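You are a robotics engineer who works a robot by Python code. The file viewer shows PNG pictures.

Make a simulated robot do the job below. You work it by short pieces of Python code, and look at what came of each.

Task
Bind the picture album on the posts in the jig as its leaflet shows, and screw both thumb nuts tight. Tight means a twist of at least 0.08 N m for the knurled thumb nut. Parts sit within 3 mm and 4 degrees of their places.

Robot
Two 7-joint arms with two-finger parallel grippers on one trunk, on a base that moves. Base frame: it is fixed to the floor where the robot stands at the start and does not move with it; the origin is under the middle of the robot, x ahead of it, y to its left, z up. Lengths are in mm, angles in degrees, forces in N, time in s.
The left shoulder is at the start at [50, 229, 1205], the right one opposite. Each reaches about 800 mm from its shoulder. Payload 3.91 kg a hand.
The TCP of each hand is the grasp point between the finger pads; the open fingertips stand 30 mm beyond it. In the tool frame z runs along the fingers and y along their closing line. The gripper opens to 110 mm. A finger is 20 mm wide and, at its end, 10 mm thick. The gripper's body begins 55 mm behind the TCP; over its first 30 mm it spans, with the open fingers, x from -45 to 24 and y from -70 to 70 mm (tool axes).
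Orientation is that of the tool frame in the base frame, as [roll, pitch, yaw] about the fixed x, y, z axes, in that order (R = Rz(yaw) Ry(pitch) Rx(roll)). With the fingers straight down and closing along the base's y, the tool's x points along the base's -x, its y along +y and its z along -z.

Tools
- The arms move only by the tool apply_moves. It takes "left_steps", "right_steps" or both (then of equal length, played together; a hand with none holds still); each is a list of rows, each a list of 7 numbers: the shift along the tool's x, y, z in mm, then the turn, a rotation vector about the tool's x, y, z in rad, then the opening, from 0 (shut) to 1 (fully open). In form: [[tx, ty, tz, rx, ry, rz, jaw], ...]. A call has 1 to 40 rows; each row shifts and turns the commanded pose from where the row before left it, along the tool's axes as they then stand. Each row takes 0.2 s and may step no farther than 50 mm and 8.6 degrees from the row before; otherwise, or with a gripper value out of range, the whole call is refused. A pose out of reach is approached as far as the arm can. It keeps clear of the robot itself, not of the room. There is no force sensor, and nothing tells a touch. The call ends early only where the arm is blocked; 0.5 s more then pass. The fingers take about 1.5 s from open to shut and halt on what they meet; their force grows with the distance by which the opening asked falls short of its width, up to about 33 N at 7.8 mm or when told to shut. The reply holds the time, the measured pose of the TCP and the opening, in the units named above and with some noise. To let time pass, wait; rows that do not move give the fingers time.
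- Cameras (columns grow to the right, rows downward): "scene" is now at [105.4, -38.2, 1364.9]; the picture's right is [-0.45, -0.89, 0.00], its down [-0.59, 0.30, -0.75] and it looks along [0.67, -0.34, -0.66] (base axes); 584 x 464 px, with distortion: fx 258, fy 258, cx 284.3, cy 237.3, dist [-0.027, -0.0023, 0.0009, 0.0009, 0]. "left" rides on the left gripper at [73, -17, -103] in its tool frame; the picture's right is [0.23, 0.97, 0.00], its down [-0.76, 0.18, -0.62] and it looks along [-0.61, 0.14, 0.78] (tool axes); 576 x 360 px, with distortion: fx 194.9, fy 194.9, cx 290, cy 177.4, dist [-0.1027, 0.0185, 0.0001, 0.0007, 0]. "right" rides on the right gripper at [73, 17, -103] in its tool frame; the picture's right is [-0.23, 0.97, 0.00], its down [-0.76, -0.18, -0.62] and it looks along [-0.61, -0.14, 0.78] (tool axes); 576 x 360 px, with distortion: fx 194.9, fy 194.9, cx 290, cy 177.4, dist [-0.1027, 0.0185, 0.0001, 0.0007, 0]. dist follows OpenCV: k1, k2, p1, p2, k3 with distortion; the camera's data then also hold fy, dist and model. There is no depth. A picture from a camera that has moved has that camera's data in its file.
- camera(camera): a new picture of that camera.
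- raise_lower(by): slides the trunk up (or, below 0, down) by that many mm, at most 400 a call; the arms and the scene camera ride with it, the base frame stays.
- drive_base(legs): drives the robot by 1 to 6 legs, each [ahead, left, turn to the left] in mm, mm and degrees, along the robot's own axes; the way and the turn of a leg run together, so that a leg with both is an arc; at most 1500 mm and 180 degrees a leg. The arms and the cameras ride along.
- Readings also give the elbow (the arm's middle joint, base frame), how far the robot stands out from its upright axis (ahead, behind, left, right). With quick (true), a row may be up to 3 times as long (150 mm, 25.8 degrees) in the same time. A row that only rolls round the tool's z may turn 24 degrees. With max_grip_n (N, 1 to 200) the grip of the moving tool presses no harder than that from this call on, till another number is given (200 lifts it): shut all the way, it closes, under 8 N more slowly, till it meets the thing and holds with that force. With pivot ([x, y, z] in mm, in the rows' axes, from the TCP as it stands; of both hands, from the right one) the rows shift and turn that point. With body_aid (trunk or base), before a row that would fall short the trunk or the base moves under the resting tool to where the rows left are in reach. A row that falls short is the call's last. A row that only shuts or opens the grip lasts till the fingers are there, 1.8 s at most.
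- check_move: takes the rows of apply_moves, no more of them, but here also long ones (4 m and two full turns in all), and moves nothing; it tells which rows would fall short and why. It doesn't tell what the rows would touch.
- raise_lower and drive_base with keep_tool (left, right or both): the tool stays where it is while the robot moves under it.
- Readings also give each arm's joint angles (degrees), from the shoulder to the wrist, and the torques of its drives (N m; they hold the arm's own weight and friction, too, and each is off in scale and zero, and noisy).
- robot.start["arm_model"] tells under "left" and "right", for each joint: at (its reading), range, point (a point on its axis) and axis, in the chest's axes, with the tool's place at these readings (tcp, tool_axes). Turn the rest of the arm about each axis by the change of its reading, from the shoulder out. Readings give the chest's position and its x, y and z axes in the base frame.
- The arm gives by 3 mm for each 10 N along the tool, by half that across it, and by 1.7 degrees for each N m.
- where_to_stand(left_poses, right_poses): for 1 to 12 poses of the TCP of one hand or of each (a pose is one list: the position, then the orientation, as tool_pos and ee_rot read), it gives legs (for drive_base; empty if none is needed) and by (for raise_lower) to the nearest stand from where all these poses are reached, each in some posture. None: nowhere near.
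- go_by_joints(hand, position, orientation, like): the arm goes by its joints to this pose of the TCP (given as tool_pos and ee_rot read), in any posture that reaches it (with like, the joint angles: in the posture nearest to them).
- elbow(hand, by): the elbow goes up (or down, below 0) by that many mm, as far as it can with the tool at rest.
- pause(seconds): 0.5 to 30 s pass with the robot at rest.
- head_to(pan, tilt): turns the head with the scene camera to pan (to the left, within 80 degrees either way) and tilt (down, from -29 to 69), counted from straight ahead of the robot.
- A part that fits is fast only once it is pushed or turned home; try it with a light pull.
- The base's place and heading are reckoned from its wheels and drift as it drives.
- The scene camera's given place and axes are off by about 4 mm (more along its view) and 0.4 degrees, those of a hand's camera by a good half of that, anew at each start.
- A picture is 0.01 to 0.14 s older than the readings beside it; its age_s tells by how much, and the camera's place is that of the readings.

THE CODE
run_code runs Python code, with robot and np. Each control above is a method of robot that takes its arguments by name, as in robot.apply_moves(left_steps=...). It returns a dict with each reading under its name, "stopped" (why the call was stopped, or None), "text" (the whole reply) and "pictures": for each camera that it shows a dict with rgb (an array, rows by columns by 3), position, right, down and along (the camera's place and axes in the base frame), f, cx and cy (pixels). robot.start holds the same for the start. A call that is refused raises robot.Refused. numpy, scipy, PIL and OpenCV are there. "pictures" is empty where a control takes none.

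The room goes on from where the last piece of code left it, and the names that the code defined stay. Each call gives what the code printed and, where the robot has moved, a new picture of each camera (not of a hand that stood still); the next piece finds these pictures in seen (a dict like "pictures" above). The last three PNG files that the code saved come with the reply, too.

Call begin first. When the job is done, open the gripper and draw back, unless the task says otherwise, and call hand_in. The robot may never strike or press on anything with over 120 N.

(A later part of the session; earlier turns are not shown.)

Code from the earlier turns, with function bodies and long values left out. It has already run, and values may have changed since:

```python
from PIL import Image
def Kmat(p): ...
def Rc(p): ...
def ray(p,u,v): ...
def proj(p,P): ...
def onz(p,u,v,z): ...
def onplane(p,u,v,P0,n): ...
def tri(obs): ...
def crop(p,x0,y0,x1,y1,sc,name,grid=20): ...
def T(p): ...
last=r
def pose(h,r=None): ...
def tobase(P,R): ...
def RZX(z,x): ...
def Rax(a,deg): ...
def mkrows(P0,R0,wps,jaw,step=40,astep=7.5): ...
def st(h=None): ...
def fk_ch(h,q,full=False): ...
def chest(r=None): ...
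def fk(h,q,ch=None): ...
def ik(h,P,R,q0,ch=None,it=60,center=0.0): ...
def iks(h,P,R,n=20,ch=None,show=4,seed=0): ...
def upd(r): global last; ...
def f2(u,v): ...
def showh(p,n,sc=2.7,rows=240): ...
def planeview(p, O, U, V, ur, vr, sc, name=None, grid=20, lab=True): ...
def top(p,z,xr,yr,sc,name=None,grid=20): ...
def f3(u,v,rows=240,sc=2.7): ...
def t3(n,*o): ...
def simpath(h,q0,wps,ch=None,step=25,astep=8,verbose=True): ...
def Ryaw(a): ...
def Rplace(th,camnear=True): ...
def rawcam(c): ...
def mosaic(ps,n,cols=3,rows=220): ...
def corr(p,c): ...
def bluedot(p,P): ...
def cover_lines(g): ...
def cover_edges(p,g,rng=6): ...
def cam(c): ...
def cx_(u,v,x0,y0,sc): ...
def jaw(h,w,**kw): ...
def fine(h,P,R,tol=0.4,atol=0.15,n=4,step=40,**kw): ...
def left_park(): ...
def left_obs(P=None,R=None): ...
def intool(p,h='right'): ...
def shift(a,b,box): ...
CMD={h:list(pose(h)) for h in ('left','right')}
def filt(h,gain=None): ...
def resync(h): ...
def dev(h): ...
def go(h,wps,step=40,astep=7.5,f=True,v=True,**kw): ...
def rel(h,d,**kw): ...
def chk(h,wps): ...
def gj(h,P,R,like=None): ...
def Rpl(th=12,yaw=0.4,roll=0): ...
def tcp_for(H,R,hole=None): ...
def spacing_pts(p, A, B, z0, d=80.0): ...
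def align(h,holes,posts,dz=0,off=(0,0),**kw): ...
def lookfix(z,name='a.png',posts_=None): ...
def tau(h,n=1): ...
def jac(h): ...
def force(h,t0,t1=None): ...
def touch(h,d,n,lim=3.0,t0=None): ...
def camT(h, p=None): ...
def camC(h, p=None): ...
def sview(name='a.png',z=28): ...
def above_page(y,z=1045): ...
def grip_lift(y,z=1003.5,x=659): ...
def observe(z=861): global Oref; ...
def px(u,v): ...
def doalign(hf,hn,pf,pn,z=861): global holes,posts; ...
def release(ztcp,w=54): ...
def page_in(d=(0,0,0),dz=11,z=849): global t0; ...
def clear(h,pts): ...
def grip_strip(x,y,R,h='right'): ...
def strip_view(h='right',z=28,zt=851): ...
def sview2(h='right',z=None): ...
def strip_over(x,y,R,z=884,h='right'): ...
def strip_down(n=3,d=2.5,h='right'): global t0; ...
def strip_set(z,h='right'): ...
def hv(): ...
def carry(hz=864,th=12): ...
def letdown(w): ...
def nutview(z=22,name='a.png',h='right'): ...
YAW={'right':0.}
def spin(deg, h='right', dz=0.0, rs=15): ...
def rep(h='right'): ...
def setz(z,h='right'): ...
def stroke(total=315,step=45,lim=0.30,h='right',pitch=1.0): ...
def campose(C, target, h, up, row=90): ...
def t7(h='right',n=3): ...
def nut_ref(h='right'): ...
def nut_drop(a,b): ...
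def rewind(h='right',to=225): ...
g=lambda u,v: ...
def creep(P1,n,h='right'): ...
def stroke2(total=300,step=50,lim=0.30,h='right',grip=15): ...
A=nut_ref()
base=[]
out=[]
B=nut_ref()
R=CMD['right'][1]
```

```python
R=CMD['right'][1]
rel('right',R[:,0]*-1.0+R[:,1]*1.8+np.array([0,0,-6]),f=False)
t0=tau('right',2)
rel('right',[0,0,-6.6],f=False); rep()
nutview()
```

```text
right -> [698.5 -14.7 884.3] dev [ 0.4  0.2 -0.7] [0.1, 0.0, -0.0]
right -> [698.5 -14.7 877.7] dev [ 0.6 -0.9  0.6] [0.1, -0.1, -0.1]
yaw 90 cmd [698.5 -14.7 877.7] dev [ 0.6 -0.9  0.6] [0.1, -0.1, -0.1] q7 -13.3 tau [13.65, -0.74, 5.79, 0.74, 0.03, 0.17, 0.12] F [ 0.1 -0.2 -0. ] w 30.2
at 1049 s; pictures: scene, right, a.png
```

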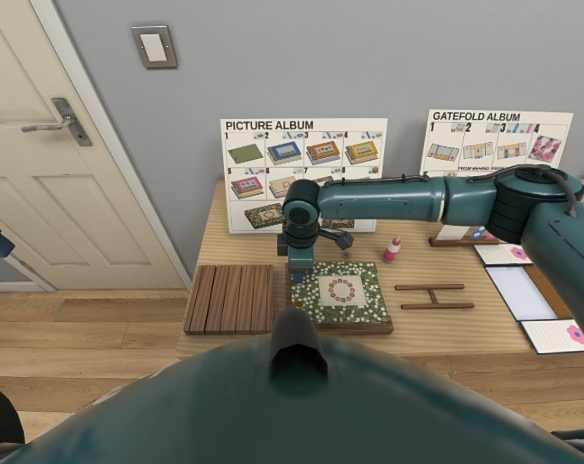

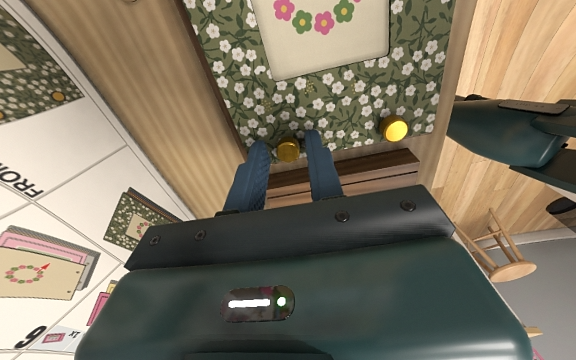

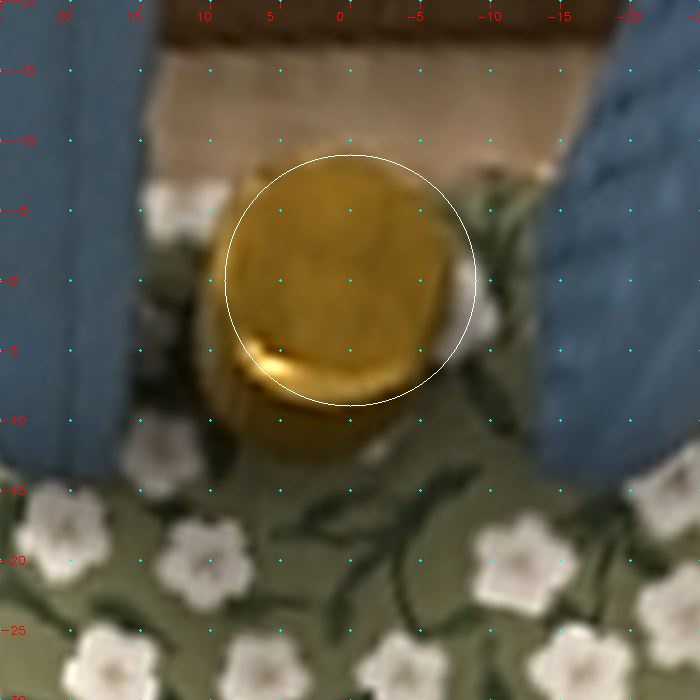

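```python
A=nut_ref()
base=[]
for i in range(2):
    spin(5); base.append(t7(n=4))
print('free',base)
jaw('right',0,max_grip_n=24); upd(robot.pause(seconds=0.5))
out=[]
for i in range(14):
    spin(5); out.append((round(YAW['right']),t7(n=3),last['right_gripper_width']))
print(out); rep()
rewind(to=90); rep()
B=nut_ref(); nut_drop(A,B)
```

```text
free [0.095, 0.095]
[(75, 0.153, 17.0), (70, 0.16, 16.8), (65, 0.16, 16.8), (60, 0.247, 17.1), (55, 0.207, 17.3), (50, 0.16, 17.3), (45, 0.143, 17.2), (40, 0.143, 16.9), (35, 0.257, 17.0), (30, 0.22, 17.3), (25, 0.2, 17.0), (20, 0.173, 17.0), (15, 0.153, 16.9), (10, 0.153, 16.6)]
yaw 10 cmd [698.5 -14.7 877.7] dev [ 0.5  1.4 -0.4] [-0.1, -0.1, 0.2] q7 65.5 tau [13.68, -0.51, 5.85, 0.98, -0.04, 0.16, 0.12] F [-0.1 -0.1 -0.3] w 16.6
yaw 90 cmd [698.5 -14.7 877.7] dev [ 0.4  1.4 -0.6] [0.2, 0.1, 0.3] q7 -13.4 tau [13.07, 0.25, 5.84, 0.49, -0.05, 0.19, 0.08] F [-0.4 -0.1  0.8] w 29.6
nut [1.2300000190734863, 0.6899999976158142] cover [1.1799999475479126, 0.6899999976158142] drop -0.00 mm
at 1088 s; pictures: scene
```

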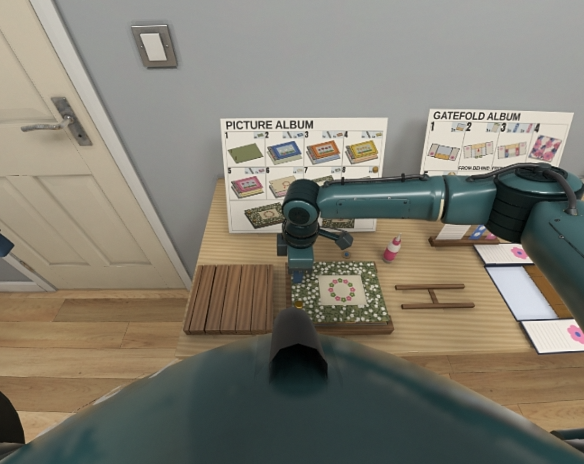

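```python
rel('right',[0,0,60],f=False)
spin(90,rs=22)
jaw('right',80,max_grip_n=200)
go('right',[(np.array([660,-220,990.]),Rpl(50))])
```

```text
right -> [698.5 -14.7 937.7] dev [-0.5 -0.3 -0.6] [0.2, -0.1, -0.0]
right -> [ 660. -220.  990.] dev [1.2 0.7 0.5] [0.4, -0.2, -0.3]
at 1093 s; pictures: scene, right
```

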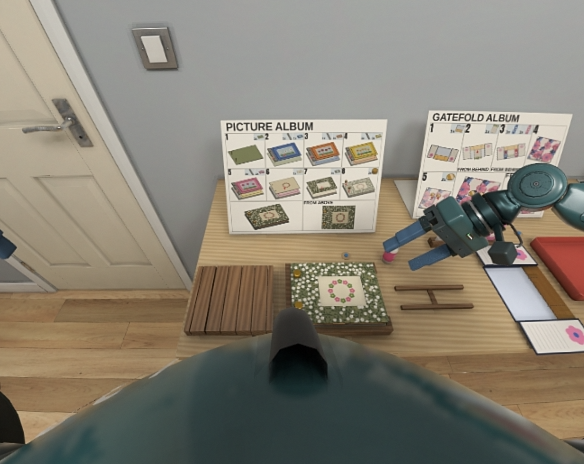

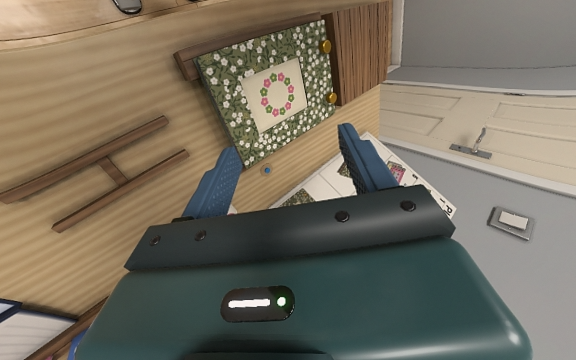

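```python
p=cam('scene'); crop(p,210,110,410,345,4,'a.png',grid=0)
go('right',[(np.array([660,-245,885.]),Rpl(12))])
p=cam('right')
planeview(p,[0,-15,0],[1,0,0],[0,0,1],(580,740),(890,800),7,'b.png',10)
crop(p,180,20,400,170,5,'c.png',grid=0)
```

```text
right -> [ 660. -245.  885.] dev [-0.2  1.3 -0.2] [-0.0, 0.2, 0.1]
at 1094 s; pictures: scene, right, a.png, b.png, c.png
```

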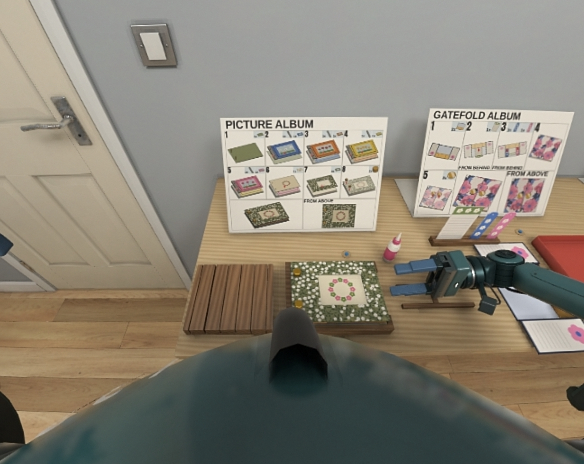

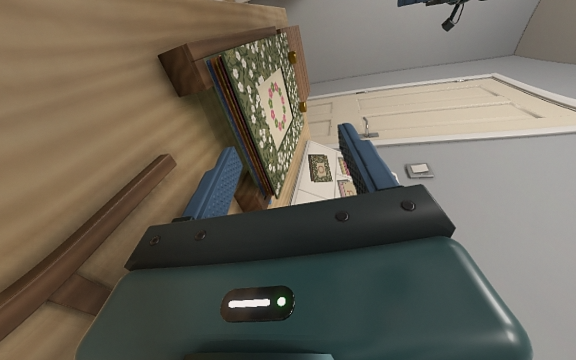

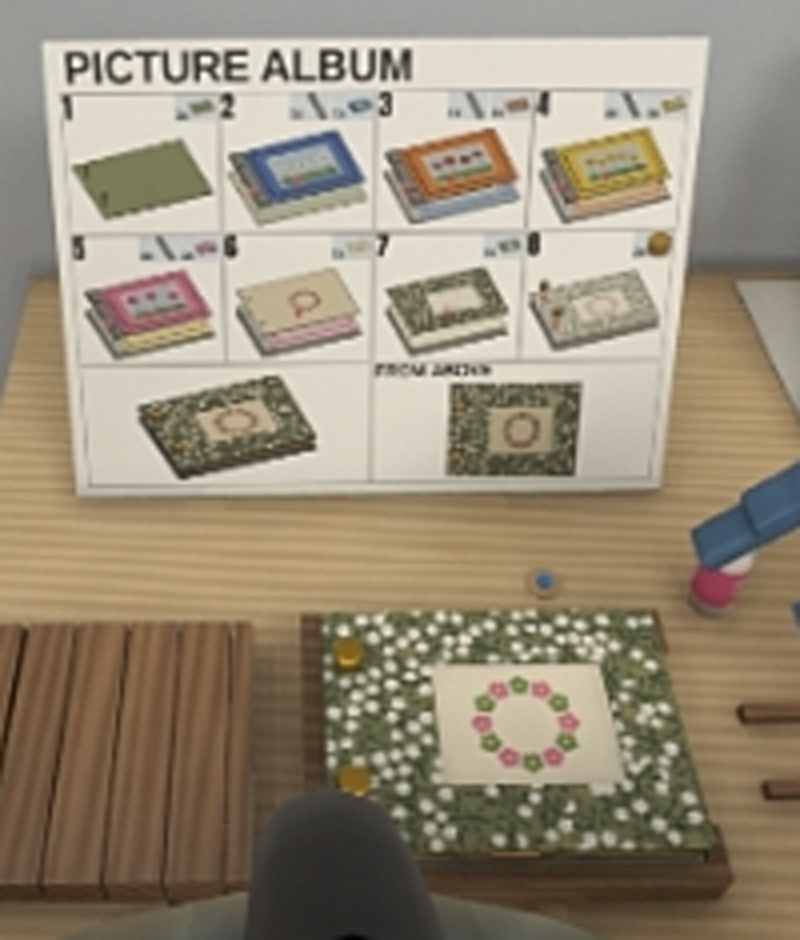

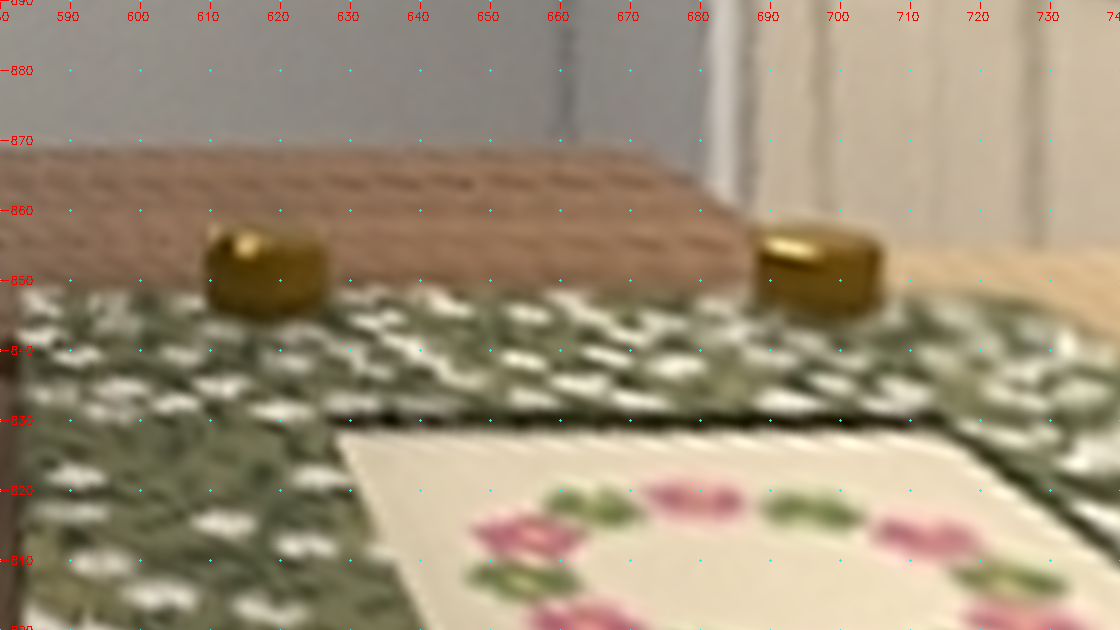

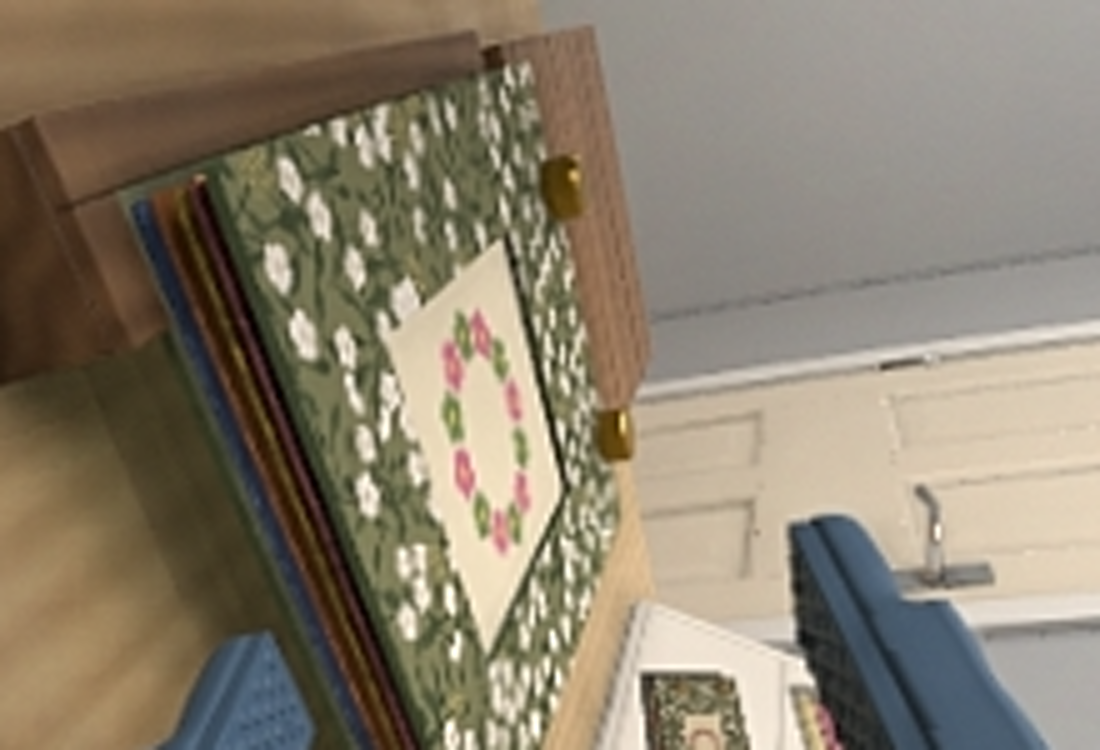

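```python
go('right',[(np.array([660,-220,990.]),Rpl(50))])
go('right',[(np.array([660,-100,990.]),Ryaw(0))])
p=cam('right'); top(p,845.5,(565,755),(-225,25),4,'a.png',20)
go('right',[(np.array([660,20,930.]),Ryaw(-90))])
p=cam('right'); planeview(p,[0,1,0],[1,0,0],[0,0,1],(750,570),(870,810),6,'b.png',10)
crop(p,150,60,450,200,4,'c.png',grid=0)
```

```text
right -> [ 660. -220.  990.] dev [-0.6 -0.1 -0.8] [-0.2, 0.1, 0.2]
right -> [ 660. -100.  990.] dev [-0.2 -0.8  0.2] [-0.1, -0.3, -0.1]
right -> [660.  20. 930.] dev [1.2 1.  0.2] [-0.3, 0.3, -0.4]
at 1100 s; pictures: scene, right, a.png, b.png, c.png
```

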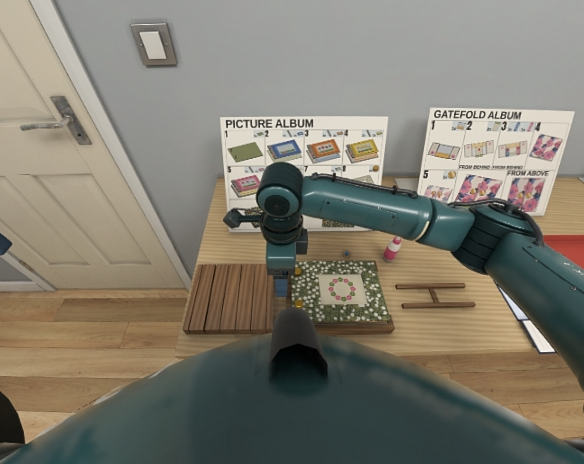

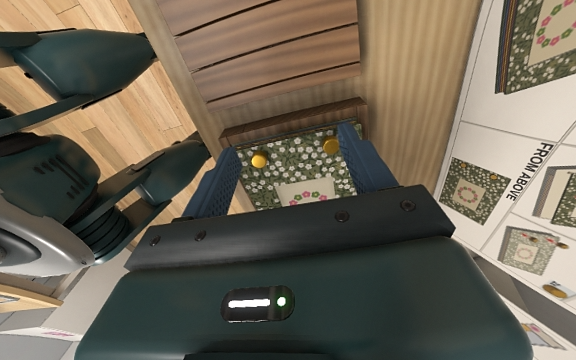

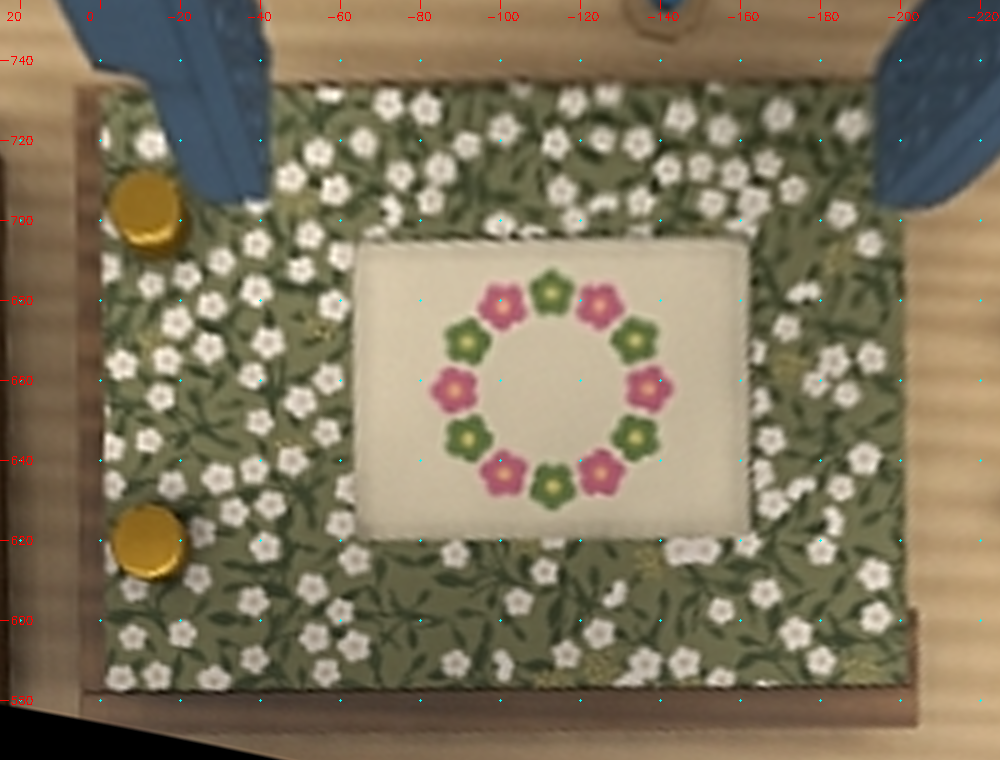

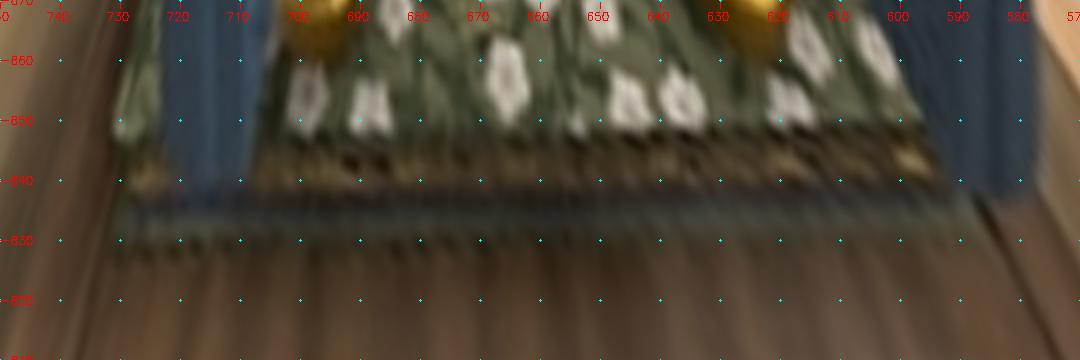

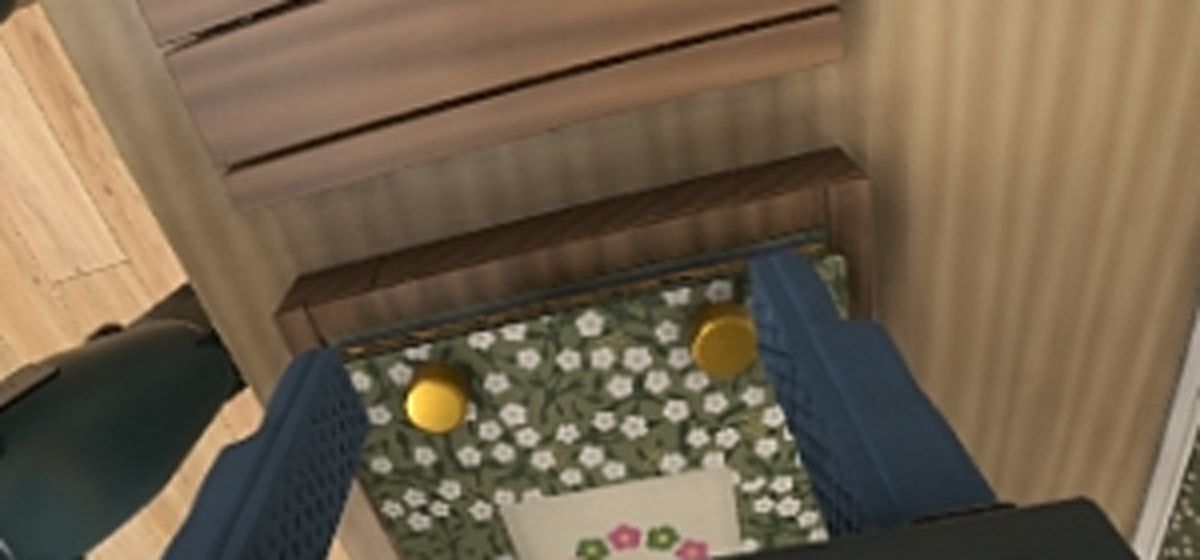

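```python
go('right',[(np.array([660,-100,1010.]),Ryaw(0)),(np.array([560,-380,1090.]),Ryaw(0))])
jaw('right',110); jaw('left',110,max_grip_n=200)
upd(robot.pause(seconds=2))
p=cam('scene'); crop(p,170,100,584,370,2.6,'a.png',grid=0)
print(pose('left')[0],pose('right')[0],last['left_gripper_width'],last['right_gripper_width'])
Image.fromarray(robot.start['pictures']['scene']['rgb']).save('b.png')
```

```text
right -> [ 560. -380. 1090.] dev [-1.5  0.9 -1.9] [0.0, 0.0, 0.2]
[ 572.   413.  1129.6] [ 558.1 -379.2 1088.1] 110.0 109.6
at 1109 s; pictures: scene, right, left, a.png, b.png
```

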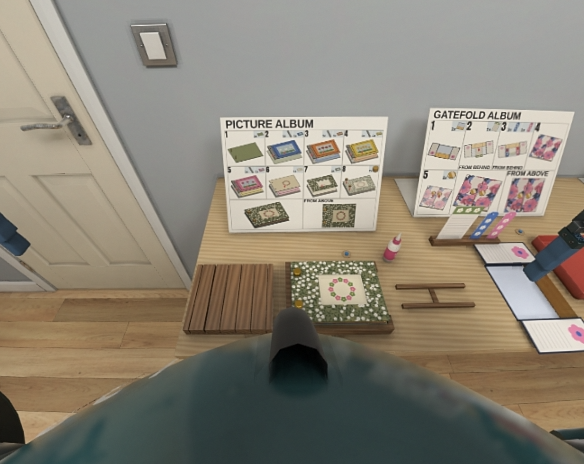

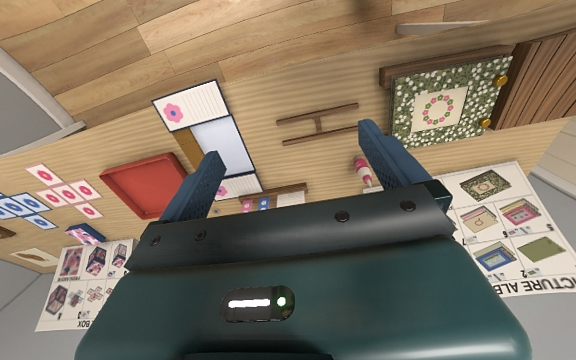

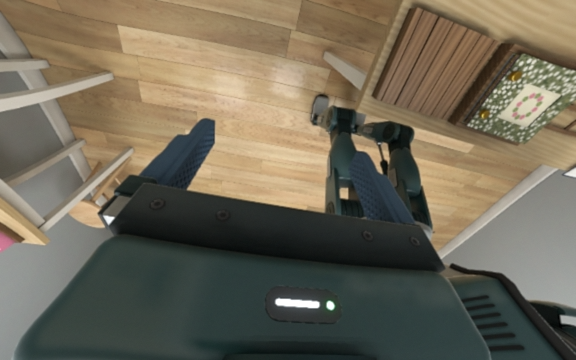

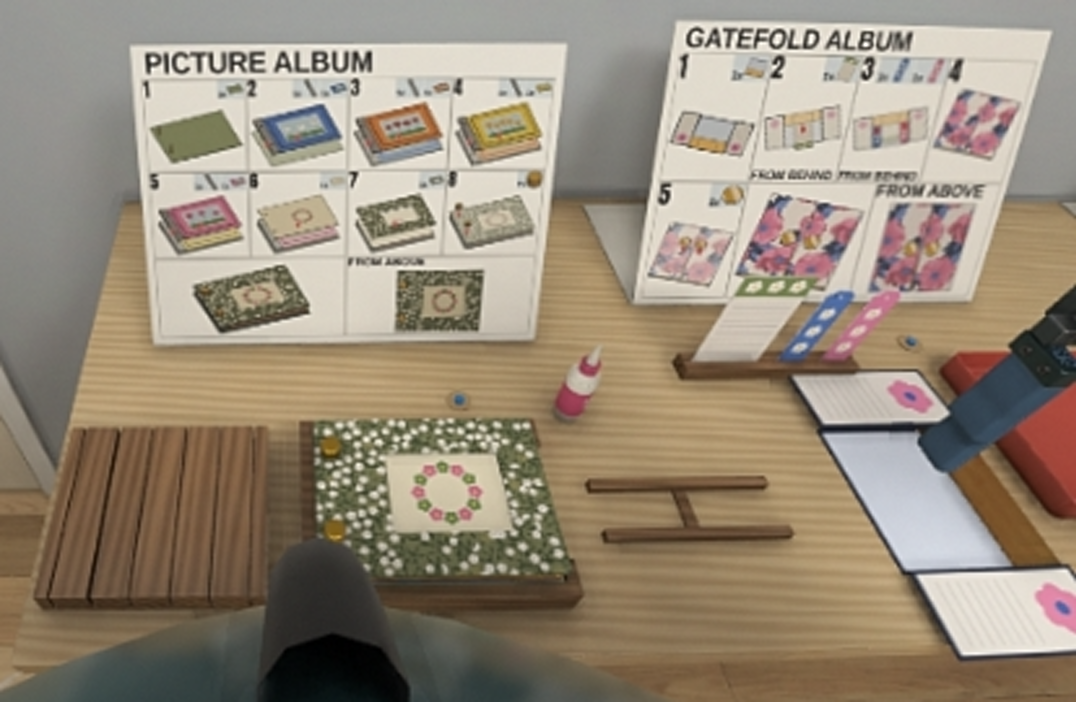

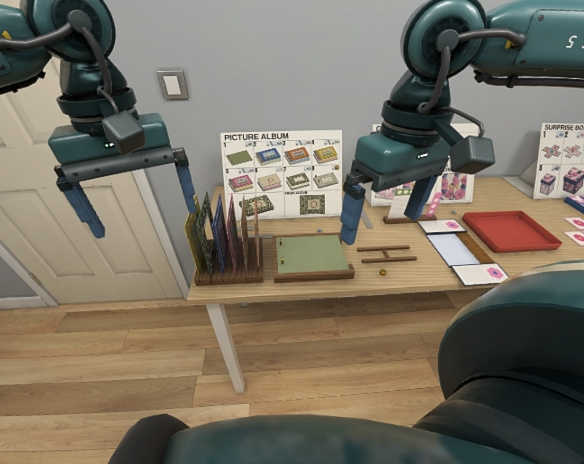

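Request:
hand_in()

```text
Handed in.
```

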